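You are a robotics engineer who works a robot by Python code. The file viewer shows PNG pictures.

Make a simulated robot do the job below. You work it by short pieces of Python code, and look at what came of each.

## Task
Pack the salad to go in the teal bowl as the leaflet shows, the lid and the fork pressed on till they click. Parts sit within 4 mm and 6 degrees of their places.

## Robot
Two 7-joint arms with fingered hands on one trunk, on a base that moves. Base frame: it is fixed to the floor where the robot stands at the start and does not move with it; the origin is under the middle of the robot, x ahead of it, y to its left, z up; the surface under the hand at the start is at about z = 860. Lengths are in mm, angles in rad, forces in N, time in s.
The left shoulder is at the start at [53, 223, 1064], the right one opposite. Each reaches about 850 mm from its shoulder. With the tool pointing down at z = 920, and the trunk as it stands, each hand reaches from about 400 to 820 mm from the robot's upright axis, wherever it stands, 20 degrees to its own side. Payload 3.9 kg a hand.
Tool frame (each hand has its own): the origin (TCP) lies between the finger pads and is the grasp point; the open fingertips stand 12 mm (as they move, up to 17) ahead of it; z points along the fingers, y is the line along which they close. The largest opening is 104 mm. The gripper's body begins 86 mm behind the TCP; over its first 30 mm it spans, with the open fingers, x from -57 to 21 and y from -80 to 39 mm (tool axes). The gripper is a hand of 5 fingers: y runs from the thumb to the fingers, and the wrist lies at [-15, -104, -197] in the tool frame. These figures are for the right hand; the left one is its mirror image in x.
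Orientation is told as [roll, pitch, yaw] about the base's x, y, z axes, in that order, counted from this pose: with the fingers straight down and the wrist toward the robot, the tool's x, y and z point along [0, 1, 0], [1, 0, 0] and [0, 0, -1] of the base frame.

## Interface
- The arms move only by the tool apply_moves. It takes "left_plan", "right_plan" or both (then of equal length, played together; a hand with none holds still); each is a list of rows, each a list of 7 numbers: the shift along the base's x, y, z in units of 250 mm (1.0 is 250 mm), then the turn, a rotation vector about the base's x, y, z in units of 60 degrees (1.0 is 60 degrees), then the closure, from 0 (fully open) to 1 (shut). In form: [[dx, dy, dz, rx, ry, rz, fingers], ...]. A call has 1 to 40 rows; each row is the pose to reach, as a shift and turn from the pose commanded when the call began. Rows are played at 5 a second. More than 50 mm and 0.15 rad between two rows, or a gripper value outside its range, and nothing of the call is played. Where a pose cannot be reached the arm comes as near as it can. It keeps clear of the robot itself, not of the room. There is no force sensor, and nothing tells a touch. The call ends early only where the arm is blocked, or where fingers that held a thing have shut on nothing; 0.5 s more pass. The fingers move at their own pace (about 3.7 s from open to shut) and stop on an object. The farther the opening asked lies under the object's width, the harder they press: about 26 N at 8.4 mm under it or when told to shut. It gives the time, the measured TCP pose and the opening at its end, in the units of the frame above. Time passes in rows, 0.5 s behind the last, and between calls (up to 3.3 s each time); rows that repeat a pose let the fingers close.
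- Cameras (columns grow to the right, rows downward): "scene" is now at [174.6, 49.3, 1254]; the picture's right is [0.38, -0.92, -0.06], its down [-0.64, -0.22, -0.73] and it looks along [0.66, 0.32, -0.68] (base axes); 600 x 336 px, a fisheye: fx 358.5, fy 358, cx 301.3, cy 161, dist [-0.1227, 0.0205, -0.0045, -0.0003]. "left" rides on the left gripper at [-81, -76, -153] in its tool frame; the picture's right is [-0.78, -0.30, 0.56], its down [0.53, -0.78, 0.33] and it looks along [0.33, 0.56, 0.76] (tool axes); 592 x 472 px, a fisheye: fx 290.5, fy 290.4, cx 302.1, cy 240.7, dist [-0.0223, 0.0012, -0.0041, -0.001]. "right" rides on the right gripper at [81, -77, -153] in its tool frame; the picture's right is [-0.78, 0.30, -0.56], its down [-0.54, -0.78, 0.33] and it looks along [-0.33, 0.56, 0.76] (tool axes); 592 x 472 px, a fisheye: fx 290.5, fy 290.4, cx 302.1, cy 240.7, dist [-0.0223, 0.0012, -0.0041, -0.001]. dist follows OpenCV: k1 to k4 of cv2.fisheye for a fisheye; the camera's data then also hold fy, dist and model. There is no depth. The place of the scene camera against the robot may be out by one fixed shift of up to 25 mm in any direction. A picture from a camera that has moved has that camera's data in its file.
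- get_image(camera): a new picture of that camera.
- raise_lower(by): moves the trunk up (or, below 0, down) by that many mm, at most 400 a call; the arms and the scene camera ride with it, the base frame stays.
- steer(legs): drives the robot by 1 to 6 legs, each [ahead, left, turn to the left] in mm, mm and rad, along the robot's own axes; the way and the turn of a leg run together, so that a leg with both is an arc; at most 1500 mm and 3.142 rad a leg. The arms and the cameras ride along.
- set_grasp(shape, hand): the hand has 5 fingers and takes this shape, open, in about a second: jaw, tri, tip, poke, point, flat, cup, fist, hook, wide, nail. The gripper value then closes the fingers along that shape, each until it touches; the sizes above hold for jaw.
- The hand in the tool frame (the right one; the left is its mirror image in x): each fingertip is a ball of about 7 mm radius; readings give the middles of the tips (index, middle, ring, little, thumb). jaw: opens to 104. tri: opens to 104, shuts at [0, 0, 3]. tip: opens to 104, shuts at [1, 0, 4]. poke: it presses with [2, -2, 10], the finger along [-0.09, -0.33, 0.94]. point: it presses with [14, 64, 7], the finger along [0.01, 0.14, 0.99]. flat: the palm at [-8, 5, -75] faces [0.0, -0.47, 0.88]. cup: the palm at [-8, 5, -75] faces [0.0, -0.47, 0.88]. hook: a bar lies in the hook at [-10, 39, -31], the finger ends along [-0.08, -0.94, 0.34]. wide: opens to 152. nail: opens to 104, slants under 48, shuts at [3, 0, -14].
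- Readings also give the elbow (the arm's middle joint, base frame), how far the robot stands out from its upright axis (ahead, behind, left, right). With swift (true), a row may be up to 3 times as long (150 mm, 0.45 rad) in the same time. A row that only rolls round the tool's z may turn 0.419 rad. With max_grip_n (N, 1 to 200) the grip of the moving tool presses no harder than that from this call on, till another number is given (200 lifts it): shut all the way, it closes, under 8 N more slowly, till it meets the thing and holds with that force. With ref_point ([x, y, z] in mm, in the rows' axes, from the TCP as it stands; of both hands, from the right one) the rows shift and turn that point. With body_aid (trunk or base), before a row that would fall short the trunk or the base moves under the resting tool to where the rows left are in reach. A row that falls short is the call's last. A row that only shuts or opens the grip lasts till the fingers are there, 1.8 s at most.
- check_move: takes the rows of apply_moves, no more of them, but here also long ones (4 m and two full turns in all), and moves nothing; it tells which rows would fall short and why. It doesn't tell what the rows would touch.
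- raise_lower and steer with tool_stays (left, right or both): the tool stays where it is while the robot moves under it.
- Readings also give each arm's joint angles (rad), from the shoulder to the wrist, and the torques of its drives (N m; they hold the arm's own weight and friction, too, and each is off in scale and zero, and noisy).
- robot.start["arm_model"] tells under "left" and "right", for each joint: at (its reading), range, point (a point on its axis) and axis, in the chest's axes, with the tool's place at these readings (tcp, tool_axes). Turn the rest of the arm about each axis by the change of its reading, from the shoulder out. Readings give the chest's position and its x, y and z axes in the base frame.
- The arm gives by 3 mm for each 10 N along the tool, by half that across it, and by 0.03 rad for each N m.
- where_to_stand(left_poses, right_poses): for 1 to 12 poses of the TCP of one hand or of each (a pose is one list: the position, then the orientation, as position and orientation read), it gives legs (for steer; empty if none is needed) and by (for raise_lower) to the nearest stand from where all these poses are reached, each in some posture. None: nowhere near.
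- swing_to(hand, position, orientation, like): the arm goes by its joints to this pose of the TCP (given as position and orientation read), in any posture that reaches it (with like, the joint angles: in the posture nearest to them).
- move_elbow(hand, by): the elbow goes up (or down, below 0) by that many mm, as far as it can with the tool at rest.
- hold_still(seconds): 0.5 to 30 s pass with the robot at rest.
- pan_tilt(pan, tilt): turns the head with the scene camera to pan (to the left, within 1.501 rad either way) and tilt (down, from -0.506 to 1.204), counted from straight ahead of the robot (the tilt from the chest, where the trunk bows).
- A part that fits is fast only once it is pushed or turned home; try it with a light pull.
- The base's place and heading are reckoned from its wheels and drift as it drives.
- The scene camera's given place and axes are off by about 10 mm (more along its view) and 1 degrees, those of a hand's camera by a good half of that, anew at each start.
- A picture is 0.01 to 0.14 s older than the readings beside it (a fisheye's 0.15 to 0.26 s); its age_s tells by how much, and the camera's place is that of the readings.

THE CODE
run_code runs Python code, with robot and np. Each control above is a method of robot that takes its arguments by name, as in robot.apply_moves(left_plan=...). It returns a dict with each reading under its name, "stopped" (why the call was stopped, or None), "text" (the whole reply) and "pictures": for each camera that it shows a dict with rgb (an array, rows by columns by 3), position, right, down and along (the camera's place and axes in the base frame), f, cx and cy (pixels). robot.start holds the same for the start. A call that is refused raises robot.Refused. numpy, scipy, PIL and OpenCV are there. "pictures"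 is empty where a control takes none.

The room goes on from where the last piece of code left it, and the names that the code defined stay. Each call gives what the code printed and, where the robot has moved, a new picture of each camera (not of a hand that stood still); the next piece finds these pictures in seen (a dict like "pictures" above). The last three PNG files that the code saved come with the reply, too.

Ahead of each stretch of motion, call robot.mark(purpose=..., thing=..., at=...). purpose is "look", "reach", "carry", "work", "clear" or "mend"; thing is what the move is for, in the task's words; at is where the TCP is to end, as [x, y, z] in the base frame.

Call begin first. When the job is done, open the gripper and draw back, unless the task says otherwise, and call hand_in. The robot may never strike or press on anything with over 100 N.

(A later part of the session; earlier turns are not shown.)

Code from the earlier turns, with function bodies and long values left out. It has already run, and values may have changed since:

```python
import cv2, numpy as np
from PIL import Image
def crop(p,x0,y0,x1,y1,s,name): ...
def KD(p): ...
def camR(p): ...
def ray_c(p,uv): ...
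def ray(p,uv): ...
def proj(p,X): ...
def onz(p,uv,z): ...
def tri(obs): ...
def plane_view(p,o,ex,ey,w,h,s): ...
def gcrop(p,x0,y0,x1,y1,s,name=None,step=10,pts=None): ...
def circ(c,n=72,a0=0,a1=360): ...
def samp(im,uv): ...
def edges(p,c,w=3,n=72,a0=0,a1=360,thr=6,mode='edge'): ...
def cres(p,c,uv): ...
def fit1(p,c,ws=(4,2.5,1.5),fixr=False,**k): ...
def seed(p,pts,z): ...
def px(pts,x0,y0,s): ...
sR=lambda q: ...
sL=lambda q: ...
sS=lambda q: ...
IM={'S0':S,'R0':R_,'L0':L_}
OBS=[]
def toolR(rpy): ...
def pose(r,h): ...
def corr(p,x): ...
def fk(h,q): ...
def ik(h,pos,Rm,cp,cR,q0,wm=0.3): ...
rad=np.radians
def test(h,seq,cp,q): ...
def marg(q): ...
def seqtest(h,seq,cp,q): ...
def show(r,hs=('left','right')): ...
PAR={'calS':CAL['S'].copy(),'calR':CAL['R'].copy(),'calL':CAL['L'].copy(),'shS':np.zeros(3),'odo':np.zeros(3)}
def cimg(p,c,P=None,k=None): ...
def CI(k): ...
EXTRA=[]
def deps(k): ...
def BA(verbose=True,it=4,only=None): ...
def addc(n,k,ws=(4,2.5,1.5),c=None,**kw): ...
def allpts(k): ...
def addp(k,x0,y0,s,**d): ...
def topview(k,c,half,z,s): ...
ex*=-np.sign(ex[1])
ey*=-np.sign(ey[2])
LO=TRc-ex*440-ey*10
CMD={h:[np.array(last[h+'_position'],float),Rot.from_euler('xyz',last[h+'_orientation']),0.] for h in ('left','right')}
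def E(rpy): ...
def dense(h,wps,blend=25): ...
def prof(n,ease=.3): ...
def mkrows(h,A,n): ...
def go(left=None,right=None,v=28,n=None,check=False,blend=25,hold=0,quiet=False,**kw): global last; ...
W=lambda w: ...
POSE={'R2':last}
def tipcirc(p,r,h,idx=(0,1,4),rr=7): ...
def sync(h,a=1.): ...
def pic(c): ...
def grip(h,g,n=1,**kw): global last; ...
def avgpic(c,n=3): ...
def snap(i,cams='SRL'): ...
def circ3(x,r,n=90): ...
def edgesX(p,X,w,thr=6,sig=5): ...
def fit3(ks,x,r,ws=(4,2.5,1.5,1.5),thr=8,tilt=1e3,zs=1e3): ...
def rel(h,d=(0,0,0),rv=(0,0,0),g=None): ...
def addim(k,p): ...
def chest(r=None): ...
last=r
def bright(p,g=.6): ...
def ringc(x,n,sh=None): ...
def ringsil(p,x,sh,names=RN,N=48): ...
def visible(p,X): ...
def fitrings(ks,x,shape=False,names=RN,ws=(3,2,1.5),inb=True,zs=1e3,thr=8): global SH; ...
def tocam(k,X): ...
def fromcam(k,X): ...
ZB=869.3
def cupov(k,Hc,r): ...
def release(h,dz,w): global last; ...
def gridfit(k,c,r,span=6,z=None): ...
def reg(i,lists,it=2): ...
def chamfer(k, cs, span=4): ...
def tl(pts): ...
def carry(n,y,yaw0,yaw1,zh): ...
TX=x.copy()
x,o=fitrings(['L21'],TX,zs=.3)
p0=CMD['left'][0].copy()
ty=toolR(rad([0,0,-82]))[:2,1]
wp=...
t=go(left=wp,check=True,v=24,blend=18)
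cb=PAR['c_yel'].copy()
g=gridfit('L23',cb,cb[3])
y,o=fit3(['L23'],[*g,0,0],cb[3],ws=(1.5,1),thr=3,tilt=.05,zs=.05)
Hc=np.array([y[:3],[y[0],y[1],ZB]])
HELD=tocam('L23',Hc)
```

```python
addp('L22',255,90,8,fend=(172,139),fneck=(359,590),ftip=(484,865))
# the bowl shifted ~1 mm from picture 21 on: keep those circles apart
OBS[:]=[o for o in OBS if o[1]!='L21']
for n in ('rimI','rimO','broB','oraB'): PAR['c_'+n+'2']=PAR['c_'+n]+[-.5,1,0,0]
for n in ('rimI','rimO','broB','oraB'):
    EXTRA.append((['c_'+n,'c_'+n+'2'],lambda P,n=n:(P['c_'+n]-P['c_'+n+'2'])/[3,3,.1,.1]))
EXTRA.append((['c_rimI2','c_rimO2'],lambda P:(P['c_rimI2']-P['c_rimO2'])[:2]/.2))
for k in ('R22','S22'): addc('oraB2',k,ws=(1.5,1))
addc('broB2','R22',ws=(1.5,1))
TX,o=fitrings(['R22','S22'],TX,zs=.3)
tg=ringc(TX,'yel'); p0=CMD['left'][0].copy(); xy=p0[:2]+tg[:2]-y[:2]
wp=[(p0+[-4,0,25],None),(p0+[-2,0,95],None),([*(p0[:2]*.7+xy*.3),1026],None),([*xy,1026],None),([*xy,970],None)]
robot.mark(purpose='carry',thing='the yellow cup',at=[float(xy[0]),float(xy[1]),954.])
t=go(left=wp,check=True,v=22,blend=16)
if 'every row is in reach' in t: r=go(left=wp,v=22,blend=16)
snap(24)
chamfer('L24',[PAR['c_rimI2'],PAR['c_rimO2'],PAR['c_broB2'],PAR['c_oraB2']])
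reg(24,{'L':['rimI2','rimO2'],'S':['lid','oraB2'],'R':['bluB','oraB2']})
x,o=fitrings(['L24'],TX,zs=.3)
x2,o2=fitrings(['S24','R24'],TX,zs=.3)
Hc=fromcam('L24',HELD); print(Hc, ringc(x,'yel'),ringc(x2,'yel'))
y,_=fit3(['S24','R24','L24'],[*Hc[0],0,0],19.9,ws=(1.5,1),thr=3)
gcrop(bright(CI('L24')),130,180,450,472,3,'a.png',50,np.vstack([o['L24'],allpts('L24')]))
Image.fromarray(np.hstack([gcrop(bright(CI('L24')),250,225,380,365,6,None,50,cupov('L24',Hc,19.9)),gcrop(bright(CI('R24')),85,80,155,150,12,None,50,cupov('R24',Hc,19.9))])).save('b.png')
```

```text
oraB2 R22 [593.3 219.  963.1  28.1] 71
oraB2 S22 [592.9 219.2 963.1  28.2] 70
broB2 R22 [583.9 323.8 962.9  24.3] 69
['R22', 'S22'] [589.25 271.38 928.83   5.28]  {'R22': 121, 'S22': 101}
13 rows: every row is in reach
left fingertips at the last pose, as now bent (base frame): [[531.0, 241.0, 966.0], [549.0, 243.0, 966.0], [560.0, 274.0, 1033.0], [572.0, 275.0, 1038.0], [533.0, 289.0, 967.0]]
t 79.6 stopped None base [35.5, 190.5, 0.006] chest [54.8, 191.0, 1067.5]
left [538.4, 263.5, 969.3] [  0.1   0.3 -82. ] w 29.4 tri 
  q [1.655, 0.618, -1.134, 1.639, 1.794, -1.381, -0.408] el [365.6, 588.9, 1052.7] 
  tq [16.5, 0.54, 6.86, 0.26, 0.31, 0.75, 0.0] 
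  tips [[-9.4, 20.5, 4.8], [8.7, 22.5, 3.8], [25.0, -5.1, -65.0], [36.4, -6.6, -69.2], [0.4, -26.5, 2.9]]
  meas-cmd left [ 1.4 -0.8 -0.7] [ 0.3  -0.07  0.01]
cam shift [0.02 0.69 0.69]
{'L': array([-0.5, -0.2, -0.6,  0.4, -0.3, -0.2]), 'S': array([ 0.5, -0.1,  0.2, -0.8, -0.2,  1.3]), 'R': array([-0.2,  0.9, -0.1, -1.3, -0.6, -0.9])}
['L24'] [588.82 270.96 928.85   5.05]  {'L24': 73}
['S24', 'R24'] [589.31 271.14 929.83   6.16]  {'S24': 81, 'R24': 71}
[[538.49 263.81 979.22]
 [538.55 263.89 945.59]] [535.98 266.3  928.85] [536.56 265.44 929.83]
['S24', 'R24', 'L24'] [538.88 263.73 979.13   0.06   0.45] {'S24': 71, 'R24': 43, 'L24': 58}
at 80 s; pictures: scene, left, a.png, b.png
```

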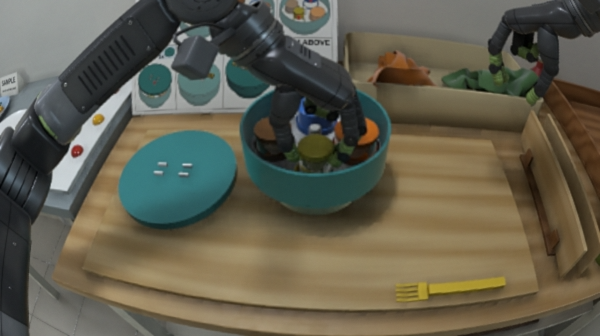

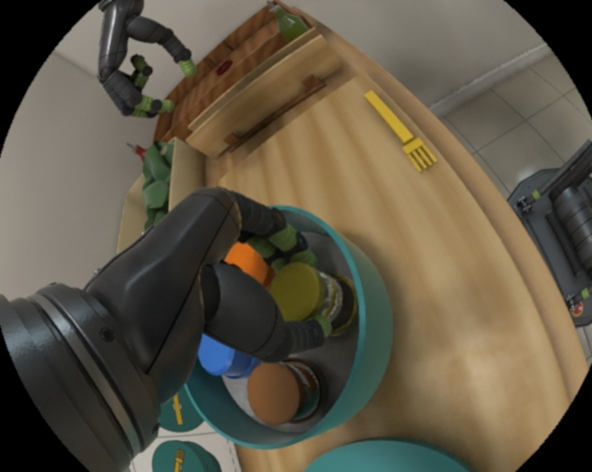

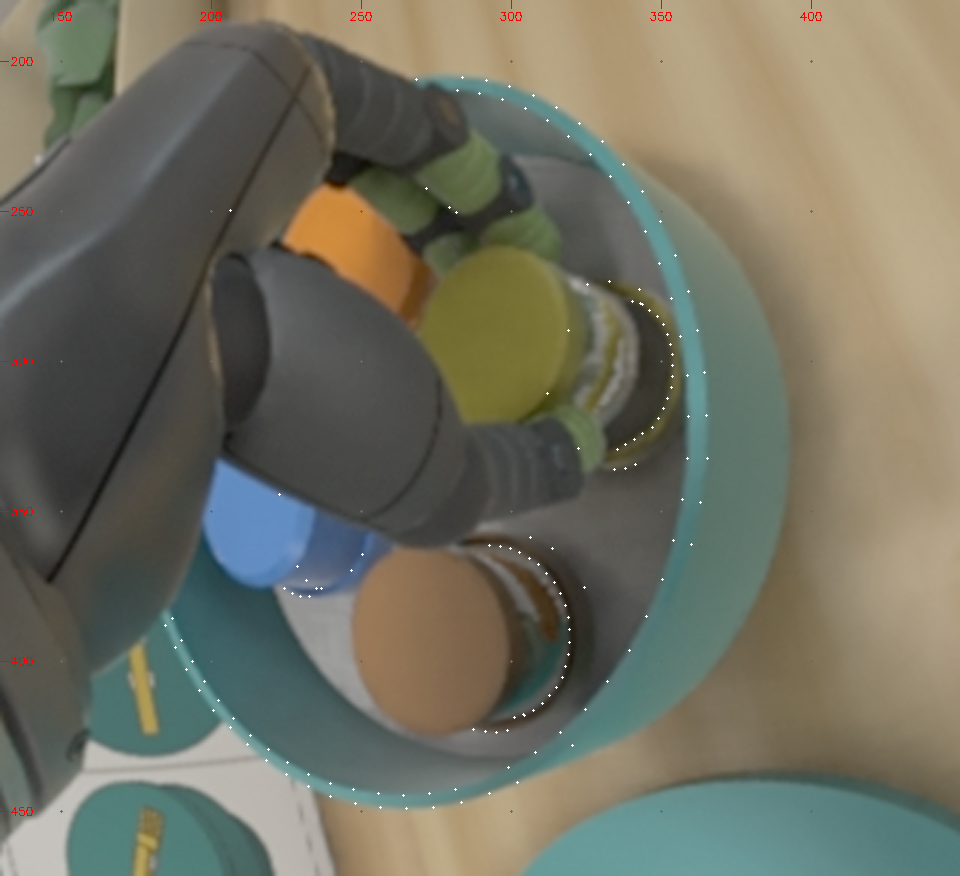

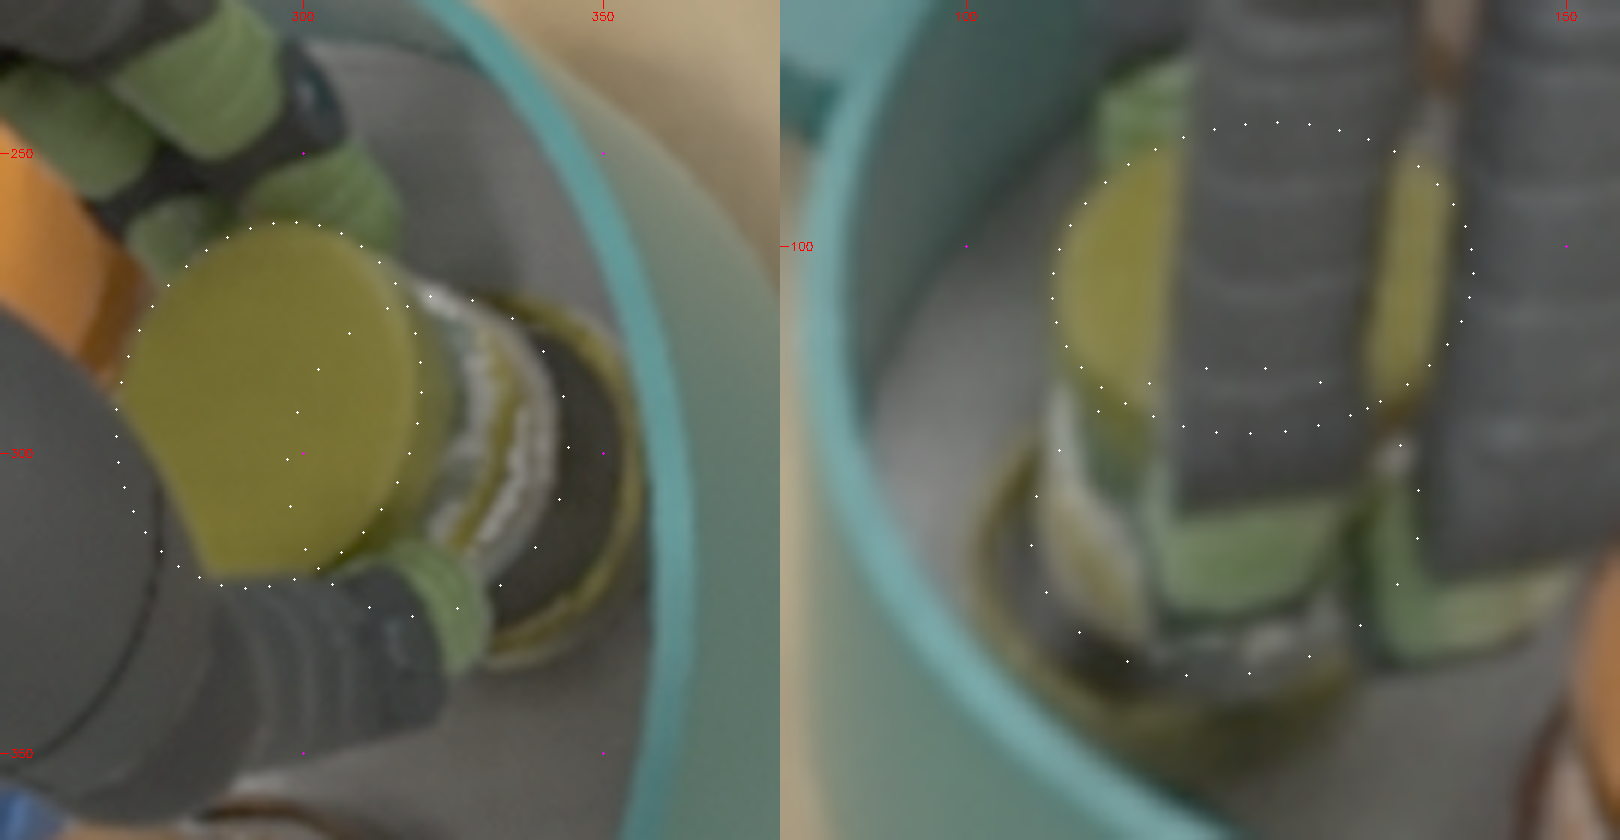

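```python
TX=x.copy()
r=go(left=[rel('left',(-2.6,2.3,-3.5)),rel('left',(-2.6,2.3,-16.8))],n=6,blend=2)
snap(25)
chamfer('L25',[PAR['c_rimI2'],PAR['c_rimO2'],PAR['c_broB2'],PAR['c_oraB2']])
reg(25,{'L':['rimI2','rimO2']})
x,o=fitrings(['L25'],TX,zs=.3)
Hc=fromcam('L25',HELD); print(Hc, ringc(x,'yel'))
Image.fromarray(np.hstack([gcrop(bright(CI('L25')),250,225,380,365,6,None,50,cupov('L25',Hc,19.9)),gcrop(bright(CI('R25')),85,80,155,150,12,None,50)])).save('b.png')
# lid geometry
for n in ('cFL','cFR','cBL','cBR','fend','fneck','ftip','bFL','bFR','bBR'): print(n,PAR['p_'+n])
print(PAR['c_lid'])
def wallz(k,uv,c):
    p=CI(k); d=ray(p,uv)[0]; o=p['position']; zs=np.arange(c[2]-60,c[2]+10,.1); rr=np.array([np.linalg.norm((o+d*(z-o[2])/d[2])[:2]-c[:2]) for z in zs]); return zs[np.where(np.diff(np.sign(rr-c[3])))[0]]
def cylview(k,c,a0,a1,z0,z1,s=8):
    p=CI(k); a=rad(np.linspace(a0,a1,int(rad(a1-a0)*c[3]*s))); z=np.arange(z1,z0,-1/s); A,Z=np.meshgrid(a,z)
    uv=proj(p,np.c_[c[0]+c[3]*np.cos(A.ravel()),c[1]+c[3]*np.sin(A.ravel()),Z.ravel()]).astype(np.float32).reshape(A.shape+(2,))
    im=cv2.remap(np.ascontiguousarray(bright(p)['rgb']),uv[...,0],uv[...,1],cv2.INTER_CUBIC)
    for zz in range(int(np.ceil(z0/5))*5,int(z1),5): Y=int((z1-zz)*s); cv2.line(im,(0,Y),(30,Y),(255,0,0),1); cv2.line(im,(im.shape[1]//2,Y),(im.shape[1]//2+15,Y),(255,0,0),1); cv2.putText(im,str(zz),(32,Y+4),0,.45,(255,0,0),1)
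    return im
Image.fromarray(np.vstack([cylview('L10',PAR['c_lid'],160,220,860,890),cylview('S20',PAR['c_lid'],185,245,860,890)])).save('a.png')
u=PAR['p_cFR']-PAR['p_cFL']; u[2]=0; u/=np.linalg.norm(u)
Image.fromarray(plane_view(bright(CI('L10')),np.r_[(PAR['p_cFL']-u*15)[:2]-[1.5,0],895],u,[0,0,-1],75,20,16)).save('c.png')
```

```text
t 81.0 stopped None base [35.5, 190.5, 0.006] chest [54.6, 190.8, 1067.6]
left [534.0, 266.3, 954.9] [  0.2   0.2 -81.9] w 30.8 tri 
  q [1.621, 0.642, -1.136, 1.674, 1.778, -1.358, -0.41] el [362.1, 596.3, 1043.2] 
  tq [14.95, 0.66, 6.08, 0.64, 0.39, 0.26, 0.06] 
  tips [[-9.4, 20.5, 4.8], [8.7, 22.5, 3.8], [24.8, -4.0, -66.4], [36.5, -5.9, -71.3], [-1.1, -25.4, 2.9]]
  meas-cmd left [-0.4 -0.3  1.7] [ 0.25 -0.14  0.12]
cam shift [0.69 1.36 1.36]
{'L': array([-0.9,  0.2, -0.8,  0.2, -0.8, -0.3])}
['L25'] [587.83 270.47 928.86   4.76]  {'L25': 46}
[[534.66 266.97 963.66]
 [534.74 267.03 930.03]] [534.96 266.07 928.86]
cFL [552.67 504.43 889.32]
cFR [555.92 460.81 889.1 ]
cBL [571.32 505.83 889.65]
cBR [574.42 462.03 889.74]
fend [431.68   4.62 876.99]
fneck [422.66 113.9  877.63]
ftip [419.66 153.32 871.07]
bFL [367.07 572.11 868.96]
bFR [417.58 -60.03 867.11]
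bBR [722.5  -36.52 867.81]
[563.47 483.36 882.59  98.63]
at 81 s; pictures: scene, left, b.png, a.png, c.png
```

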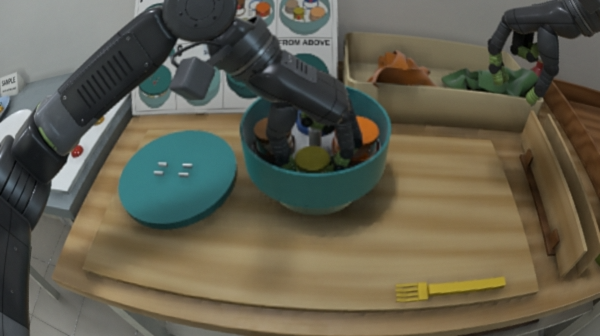

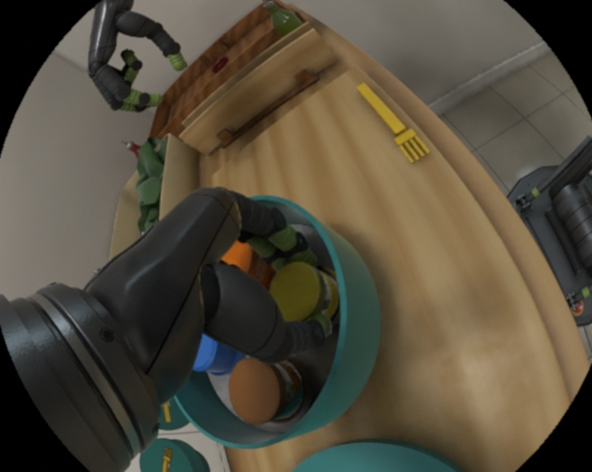

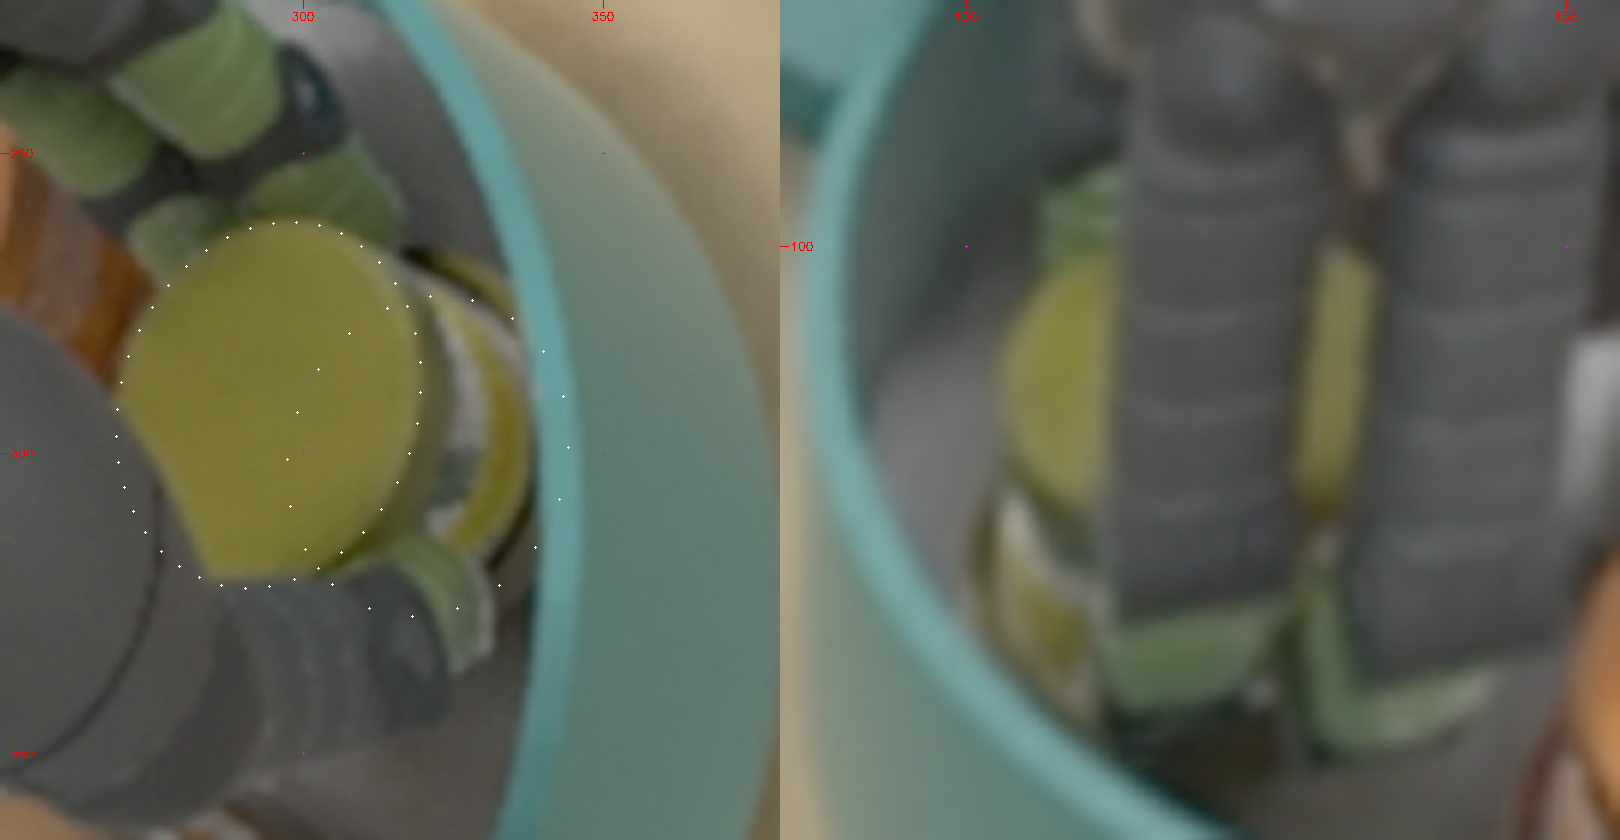

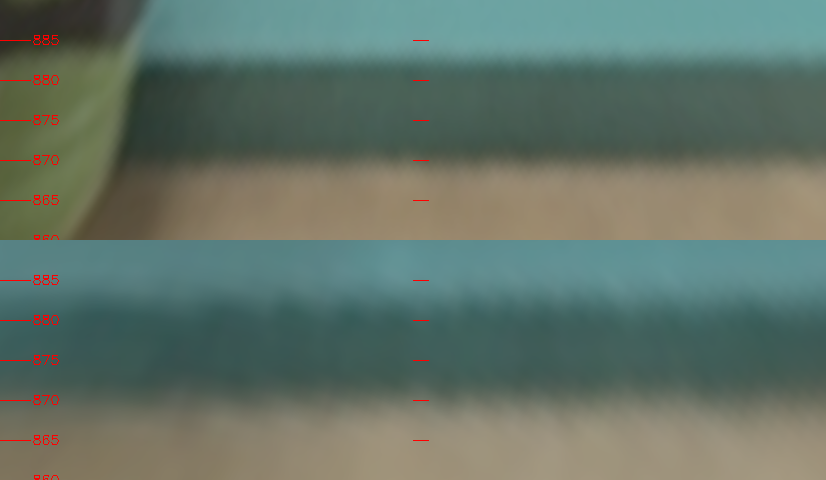

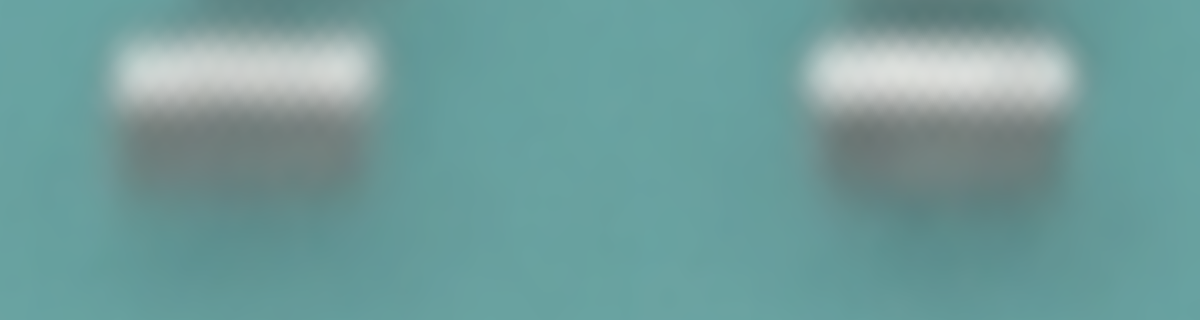

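```python
robot.mark(purpose='clear',thing='the yellow cup',at=[535,267,1010])
r=release('left',0,50)
p0=CMD['left'][0].copy()
CL=(PAR['p_cFL']+PAR['p_cBL'])/2; CR=(PAR['p_cFR']+PAR['p_cBR'])/2; LY=np.degrees(np.arctan2(CR[0]-CL[0],CL[1]-CR[1])); print(CL,CR,LY)
robot.mark(purpose='reach',thing='the lid',at=[float(CL[0]),float(CL[1]),893.])
wp=[(p0+[0,1,5],None,W(50)),(p0+[0,1,60],None,W(50)),([556,440,1015],[0,0,-15],W(38)),([CL[0]+1,CL[1],960],[0,0,4.2],W(36)),([CL[0]+1,CL[1],904],None,W(36))]
t=go(left=wp,check=True,v=25,blend=18)
if 'every row is in reach' in t: r=go(left=wp,v=25,blend=18)
snap(26)
```

```text
t 82.8 stopped None base [35.5, 190.5, 0.006] chest [54.7, 190.9, 1067.5]
left [533.2, 266.1, 954.1] [  0.1   0.3 -81.9] w 50.4 tri 
  q [1.62, 0.644, -1.138, 1.676, 1.778, -1.358, -0.41] el [361.7, 599.3, 1045.8] 
  tq [16.82, 0.08, 6.97, 0.1, 0.33, 0.65, 0.01] 
  tips [[-8.3, 32.7, 3.9], [8.4, 32.3, 4.2], [25.3, -6.4, -55.7], [37.1, -7.9, -63.0], [0.0, -33.6, 2.7]]
[561.99 505.13 889.49] [565.17 461.42 889.42] 4.156996796217957
25 rows: every row is in reach
left fingertips at the last pose, as now bent (base frame): [[595.0, 498.0, 900.0], [594.0, 516.0, 900.0], [554.0, 529.0, 960.0], [552.0, 541.0, 967.0], [529.0, 502.0, 901.0]]
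t 88.9 stopped None base [35.5, 190.5, 0.006] chest [53.7, 192.4, 1069.4]
left [561.6, 504.5, 905.1] [-0.1  0.2  4.1] w 36.7 tri 
  q [1.593, 1.173, -1.288, 1.976, 1.1, -1.321, 0.887] el [231.8, 708.9, 1055.6] 
  tq [12.71, 0.77, 7.13, 0.11, -0.63, 0.37, 0.05] 
  tips [[-9.3, 24.6, 4.4], [8.5, 25.6, 2.7], [25.3, -6.4, -55.7], [35.4, -7.9, -61.7], [0.5, -26.1, 3.1]]
  meas-cmd left [-1.4 -0.6  1.1] [-0.13  0.22 -0.13]
at 89 s; pictures: scene, left
```

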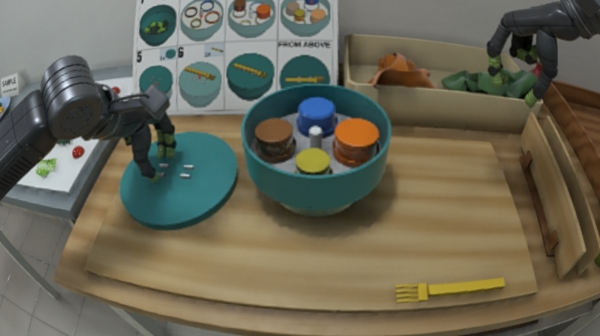

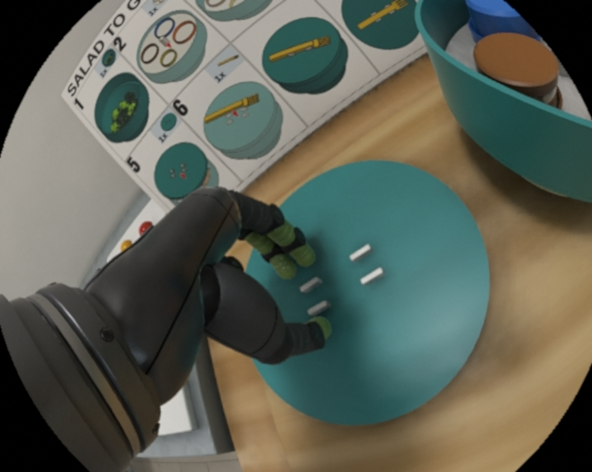

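```python
OBS[:]=[o for o in OBS if o[1]!='L25']
chamfer('L26',[PAR['c_lid']])
reg(26,{'L':['lid'],'S':['lid'],'R':['lid']})
x,o=fitrings(['S26','R26'],TX)
pts=[]
for n,rr,z in (('bro',24.1,962.9),('ora',28,963),('blu',25.4,960.7),('yel',20,963)):
    g=gridfit('R26',[*ringc(x,n)[:2],z],rr,3)
    y,o2=fit3(['R26','S26'],[*g,0,0],rr,ws=(2,1.5,1),thr=4); print(n,ringc(x,n)); pts.append(o2['R26'])
gcrop(CI('R26'),70,10,250,200,6,'a.png',50,np.vstack(pts+[tipcirc(CI('R26'),last,'left')]))
gcrop(bright(CI('L26')),255,220,395,360,8,'b.png',20,np.vstack([tipcirc(CI('L26'),last,'left'),proj(CI('L26'),[PAR['p_'+n] for n in ('cFL','cFR','cBL','cBR')])]))
Image.fromarray(np.hstack([gcrop(bright(CI('S26')),130,125,200,195,10,None,20,tipcirc(CI('S26'),last,'left')),gcrop(CI('S26'),240,70,400,210,5,None,50)])).save('c.png')
```

```text
cam shift [ 0.02  0.69 -1.32]
{'L': array([ 0.1,  0.2,  0.7, -0.3,  0. ,  0.1]), 'S': array([ 0. , -0. , -0.1,  0.2,  0.1,  0. ]), 'R': array([ 0.3, -0.5, -0.2,  1.3,  0.3,  1.3])}
['S26', 'R26'] [589.52 271.55 929.13   4.91]  {'S26': 96, 'R26': 103}
['R26', 'S26'] [584.28 324.2  962.91   0.71  -0.6 ] {'R26': 87, 'S26': 82}
bro [584.98 324.4  929.13]
['R26', 'S26'] [593.43 219.08 962.73   0.49  -0.95] {'R26': 89, 'S26': 85}
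ora [594.07 218.69 929.13]
['R26', 'S26'] [641.02 276.19 960.8    1.    -1.11] {'R26': 79, 'S26': 79}
blu [642.38 276.09 929.13]
['R26', 'S26'] [535.9  267.68 962.25   0.34  -0.33] {'R26': 84, 'S26': 85}
yel [536.67 267.   929.13]
at 89 s; pictures: a.png, b.png, c.png
```

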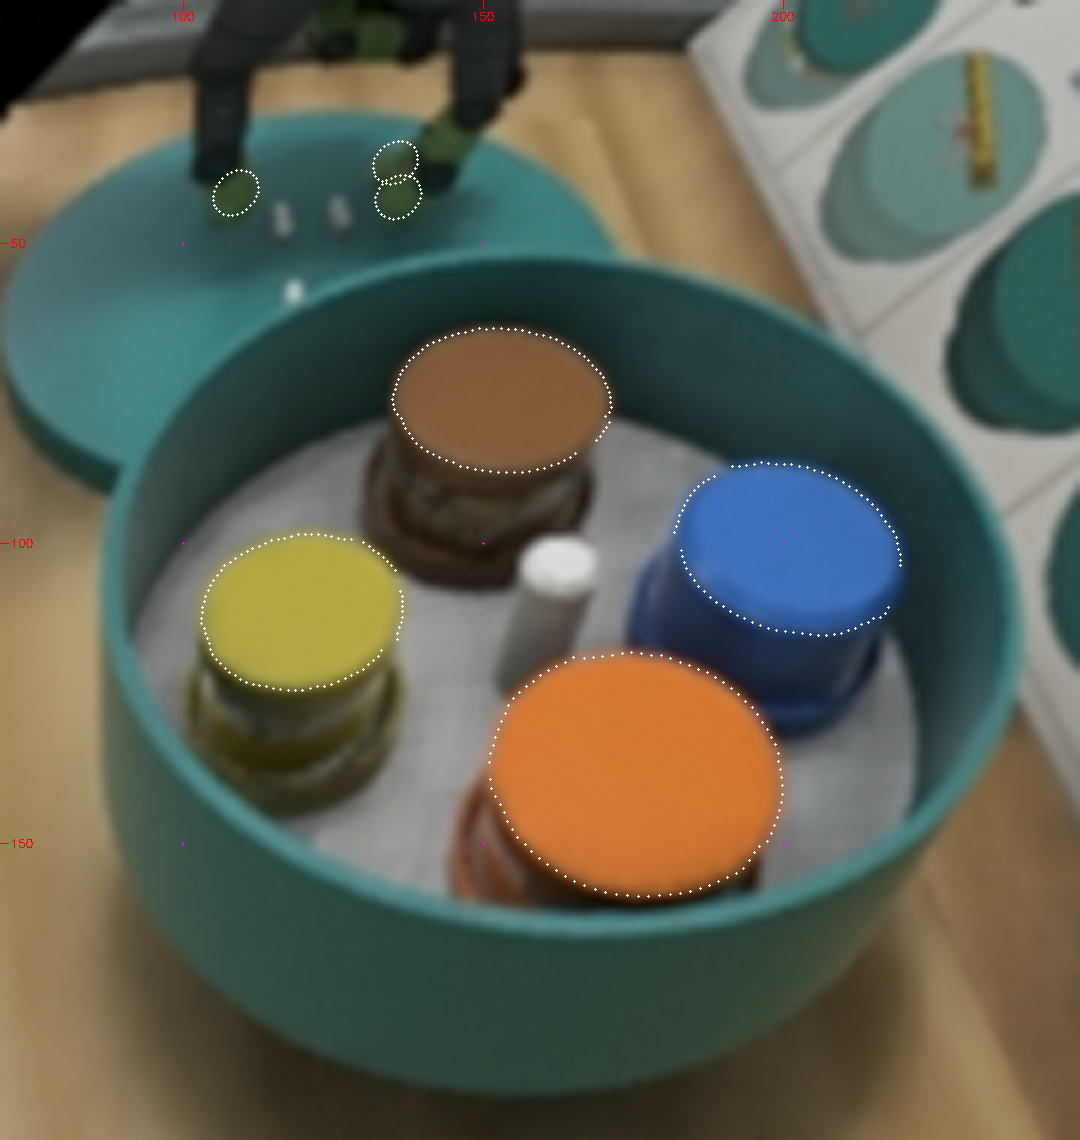

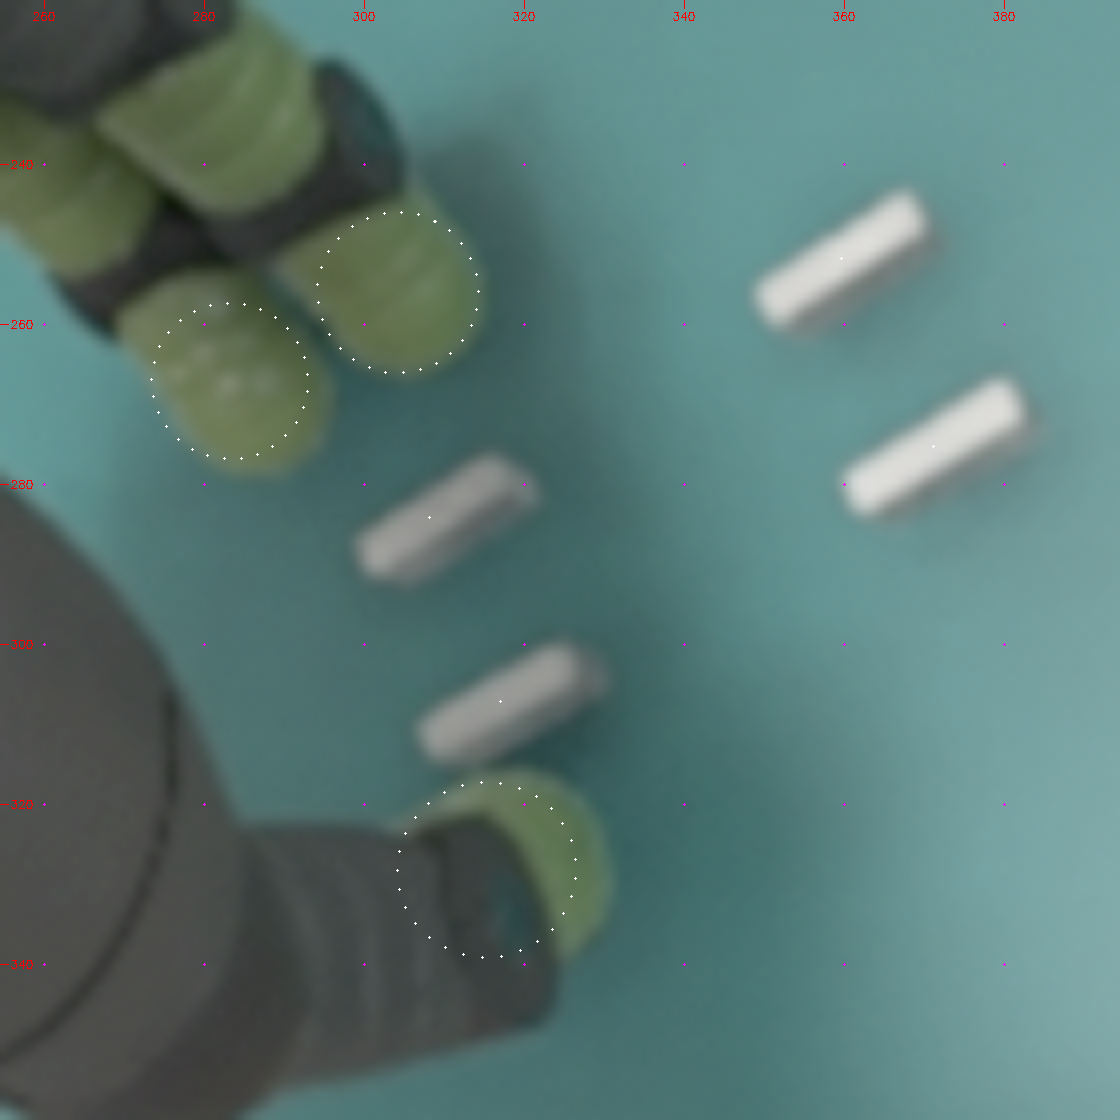

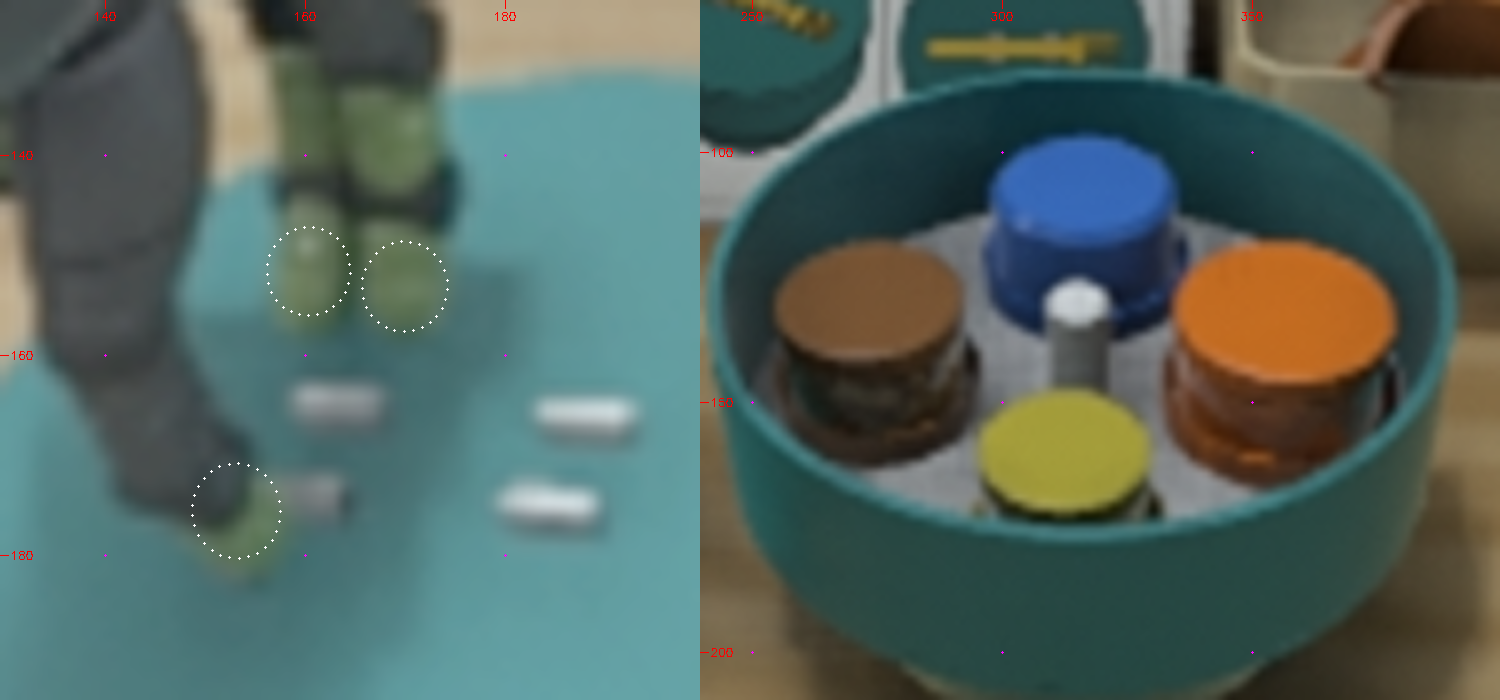

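```python
TX=x.copy()
addp('L26',255,220,8,cFL=(499,700),cFR=(933,446),cBL=(432,516),cBR=(841,258))
def Fext(h,r,r0):
    # rough external force (N, base axes) from the change in drive torques
    q=np.array(r[h+'_joint angles']); t,Rm,_=fk(h,q); J=np.array([(fk(h,q+1e-4*e)[0]-t)/1e-4 for e in np.eye(7)])/1000
    d=np.array(r[h+'_joint torques'])-np.array(r0[h+'_joint torques']); w=1/np.array([.6,.6,.35,.3,.08,.08,.05])
    return chest(r)[1]@-np.linalg.lstsq(J*w[:,None],d*w,rcond=None)[0]
rfree=last
r=go(left=[rel('left',(-.3,.3,-10.8),g=W(30))],n=4); print(Fext('left',r,rfree))
snap(27)
gcrop(bright(CI('L27')),255,220,395,360,8,'b.png',20)
```

```text
t 90.2 stopped None base [35.5, 190.5, 0.006] chest [51.9, 190.8, 1070.0]
left [563.4, 503.0, 897.7] [-0.2 -0.3  4.1] w 27.6 tri 
  q [1.573, 1.175, -1.292, 1.979, 1.079, -1.297, 0.897] el [232.9, 710.0, 1050.5] 
  tq [7.61, 1.66, 3.75, 0.01, -0.13, -0.07, -0.08] 
  tips [[-8.3, 19.6, 4.2], [9.0, 19.8, 3.6], [25.2, -6.4, -59.6], [35.9, -7.6, -65.2], [0.1, -19.0, 1.0]]
  meas-cmd left [ 0.7 -2.4  4.5] [-0.15 -0.36 -0.13]
[-1.28  0.18  9.32]
at 90 s; pictures: scene, left, b.png
```

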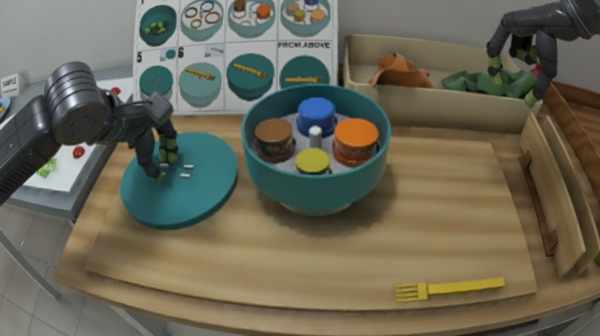

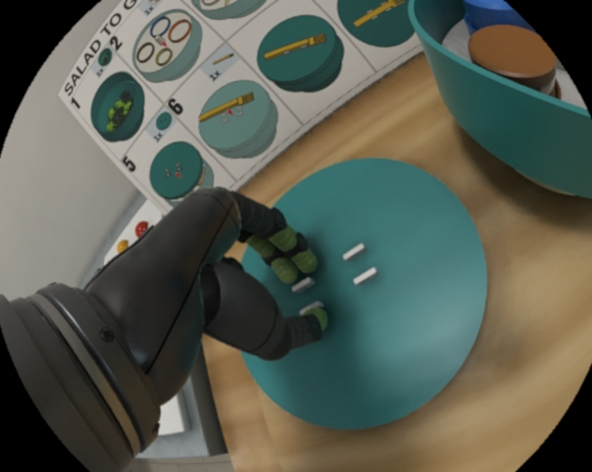

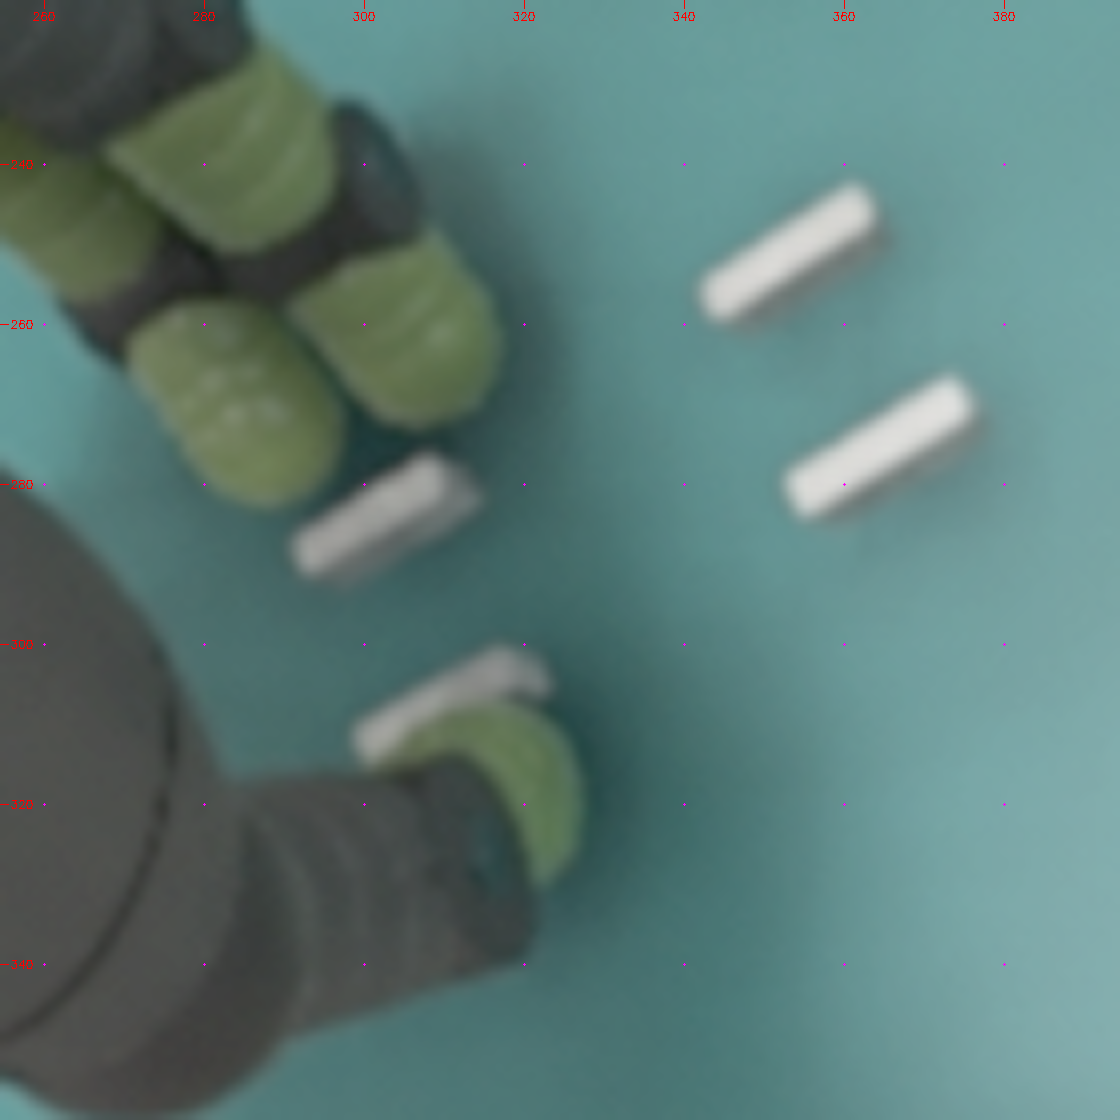

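```python
addp('L27',255,220,8,cFR=(878,446),cBL=(369,515),cBR=(788,252))
chamfer('L27',[PAR['c_lid']])
reg(27,{'L':['lid'],'S':['lid'],'R':['lid']})
def truepose(k,h):
    p=cimg(IM[k],k[0]); q=CI(k); t,Rm=pose(POSE[k],h); D=camR(q)@camR(p).T; return q['position']+D@(t-p['position']),D@Rm
for k in ('L26','L27'):
    t,Rm=truepose(k,'left'); print(k,t,[((PAR['p_'+n]-t)@Rm).round(1) for n in ('cFL','cBL','cFR','cBR')],PAR['c_lid'])
Image.fromarray(np.hstack([gcrop(bright(CI(k)),95,20,155,65,13,None,20) for k in ('R26','R27')])).save('a.png')
Image.fromarray(np.hstack([gcrop(bright(CI(k)),135,140,195,195,13,None,20) for k in ('S26','S27')])).save('b.png')
```

```text
cam shift [-1.32  0.02  0.02]
{'L': array([ 0.2,  0.6, -0.7, -1.4,  0.5,  0.2]), 'S': array([-0. ,  0. , -0.2,  0.2, -0.2, -0.1]), 'R': array([-0.2, -0.2, -0.9,  2.3, -1.5,  0.2])}
L26 [561.86 504.87 904.41] [array([ 0.3, -8.9, 15.1]), array([ 0.2,  9.7, 14.8]), array([-43.4,  -9. ,  15.3]), array([-43.6,   9.6,  14.6])] [563.61 483.42 882.61  98.64]
L27 [562.23 502.88 897.85] [array([ 2.3, -9.3,  8.5]), array([2.3, 9.4, 8.3]), array([-41.4,  -9.3,   8.7]), array([-41.6,   9.2,   8.2])] [563.61 483.42 882.61  98.64]
at 90 s; pictures: a.png, b.png
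```

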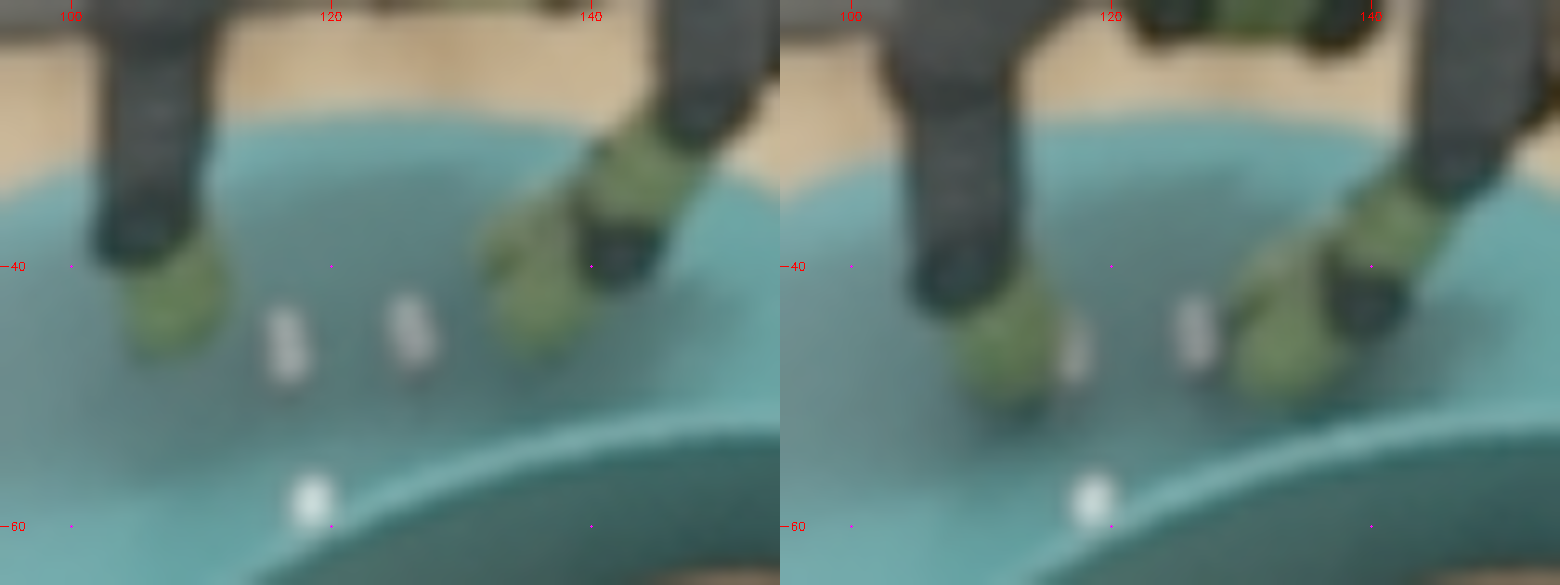

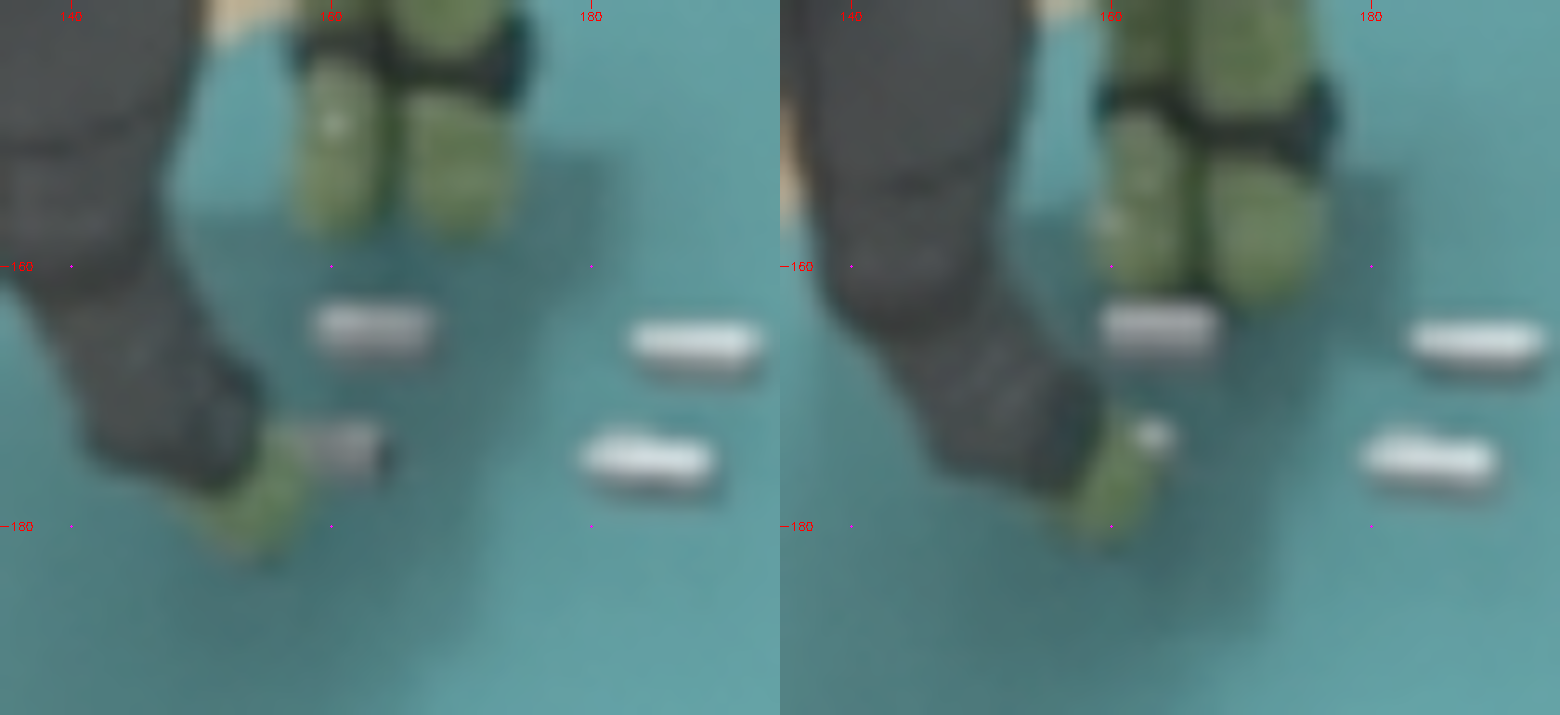

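```python
r=go(left=[rel('left',(0,.2,5.8))],n=3); print(Fext('left',r,rfree))
snap(28)
def clipfit(k,c,yaw,fitz=False,rough=True):
    # lid circle and yaw from the free pair of clips
    p=CI(k); a=rad(yaw); u=np.array([np.sin(a),-np.cos(a),0]); v=np.array([np.cos(a),np.sin(a),0]); out=[]
    for s in (-9.3,9.3):
        X=np.array(c[:3])+21.9*u+s*v+[0,0,6.6]
        for _ in range(3):
            im=plane_view(p,X-13*u-6*v,u,v,26,12,4).astype(float); w=np.clip(im[...,0]-.5*(im[...,0].max()+np.median(im[...,0])),0,None)
            yy,xx=np.mgrid[:w.shape[0],:w.shape[1]]; X=X+((w*xx).sum()/w.sum()/4-13)*u+((w*yy).sum()/w.sum()/4-6)*v
        out.append(X)
    return np.array(out)
g=gridfit('L28',PAR['c_lid'],98.6,4)
y,o=fit3(['L28'],[*g,0,0],98.64,ws=(2,1.5,1),thr=3,tilt=.3)
cf=clipfit('L28',y,4.2); t,Rm=truepose('L28','left'); print(t,(y[:3]-t)@Rm,(cf-t)@Rm)
gcrop(bright(CI('L28')),255,220,395,360,8,'b.png',20,proj(CI('L28'),cf))
```

```text
t 91.4 stopped None base [35.5, 190.5, 0.006] chest [53.6, 192.0, 1070.5]
left [561.9, 503.2, 898.4] [-0.2  0.2  4.3] w 30.5 tri 
  q [1.576, 1.173, -1.29, 1.977, 1.087, -1.309, 0.892] el [232.9, 710.0, 1050.5] 
  tq [12.74, 0.84, 7.05, -0.21, -0.53, 0.4, -0.01] 
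  tips [[-8.6, 22.0, 3.8], [9.2, 21.8, 3.4], [24.6, -7.3, -55.8], [36.6, -8.3, -62.4], [0.5, -22.8, 3.1]]
  meas-cmd left [-0.8 -2.4 -0.6] [-0.18  0.16  0.1 ]
[0.   0.13 0.35]
['L28'] [563.05 483.92 882.76  -0.06   0.03] {'L28': 74}
[561.9 503.2 898.4] [-19.26  -0.25  15.7 ] [[-41.7   -9.6    9.19]
 [-41.19   9.39   9.13]]
at 91 s; pictures: scene, b.png
```

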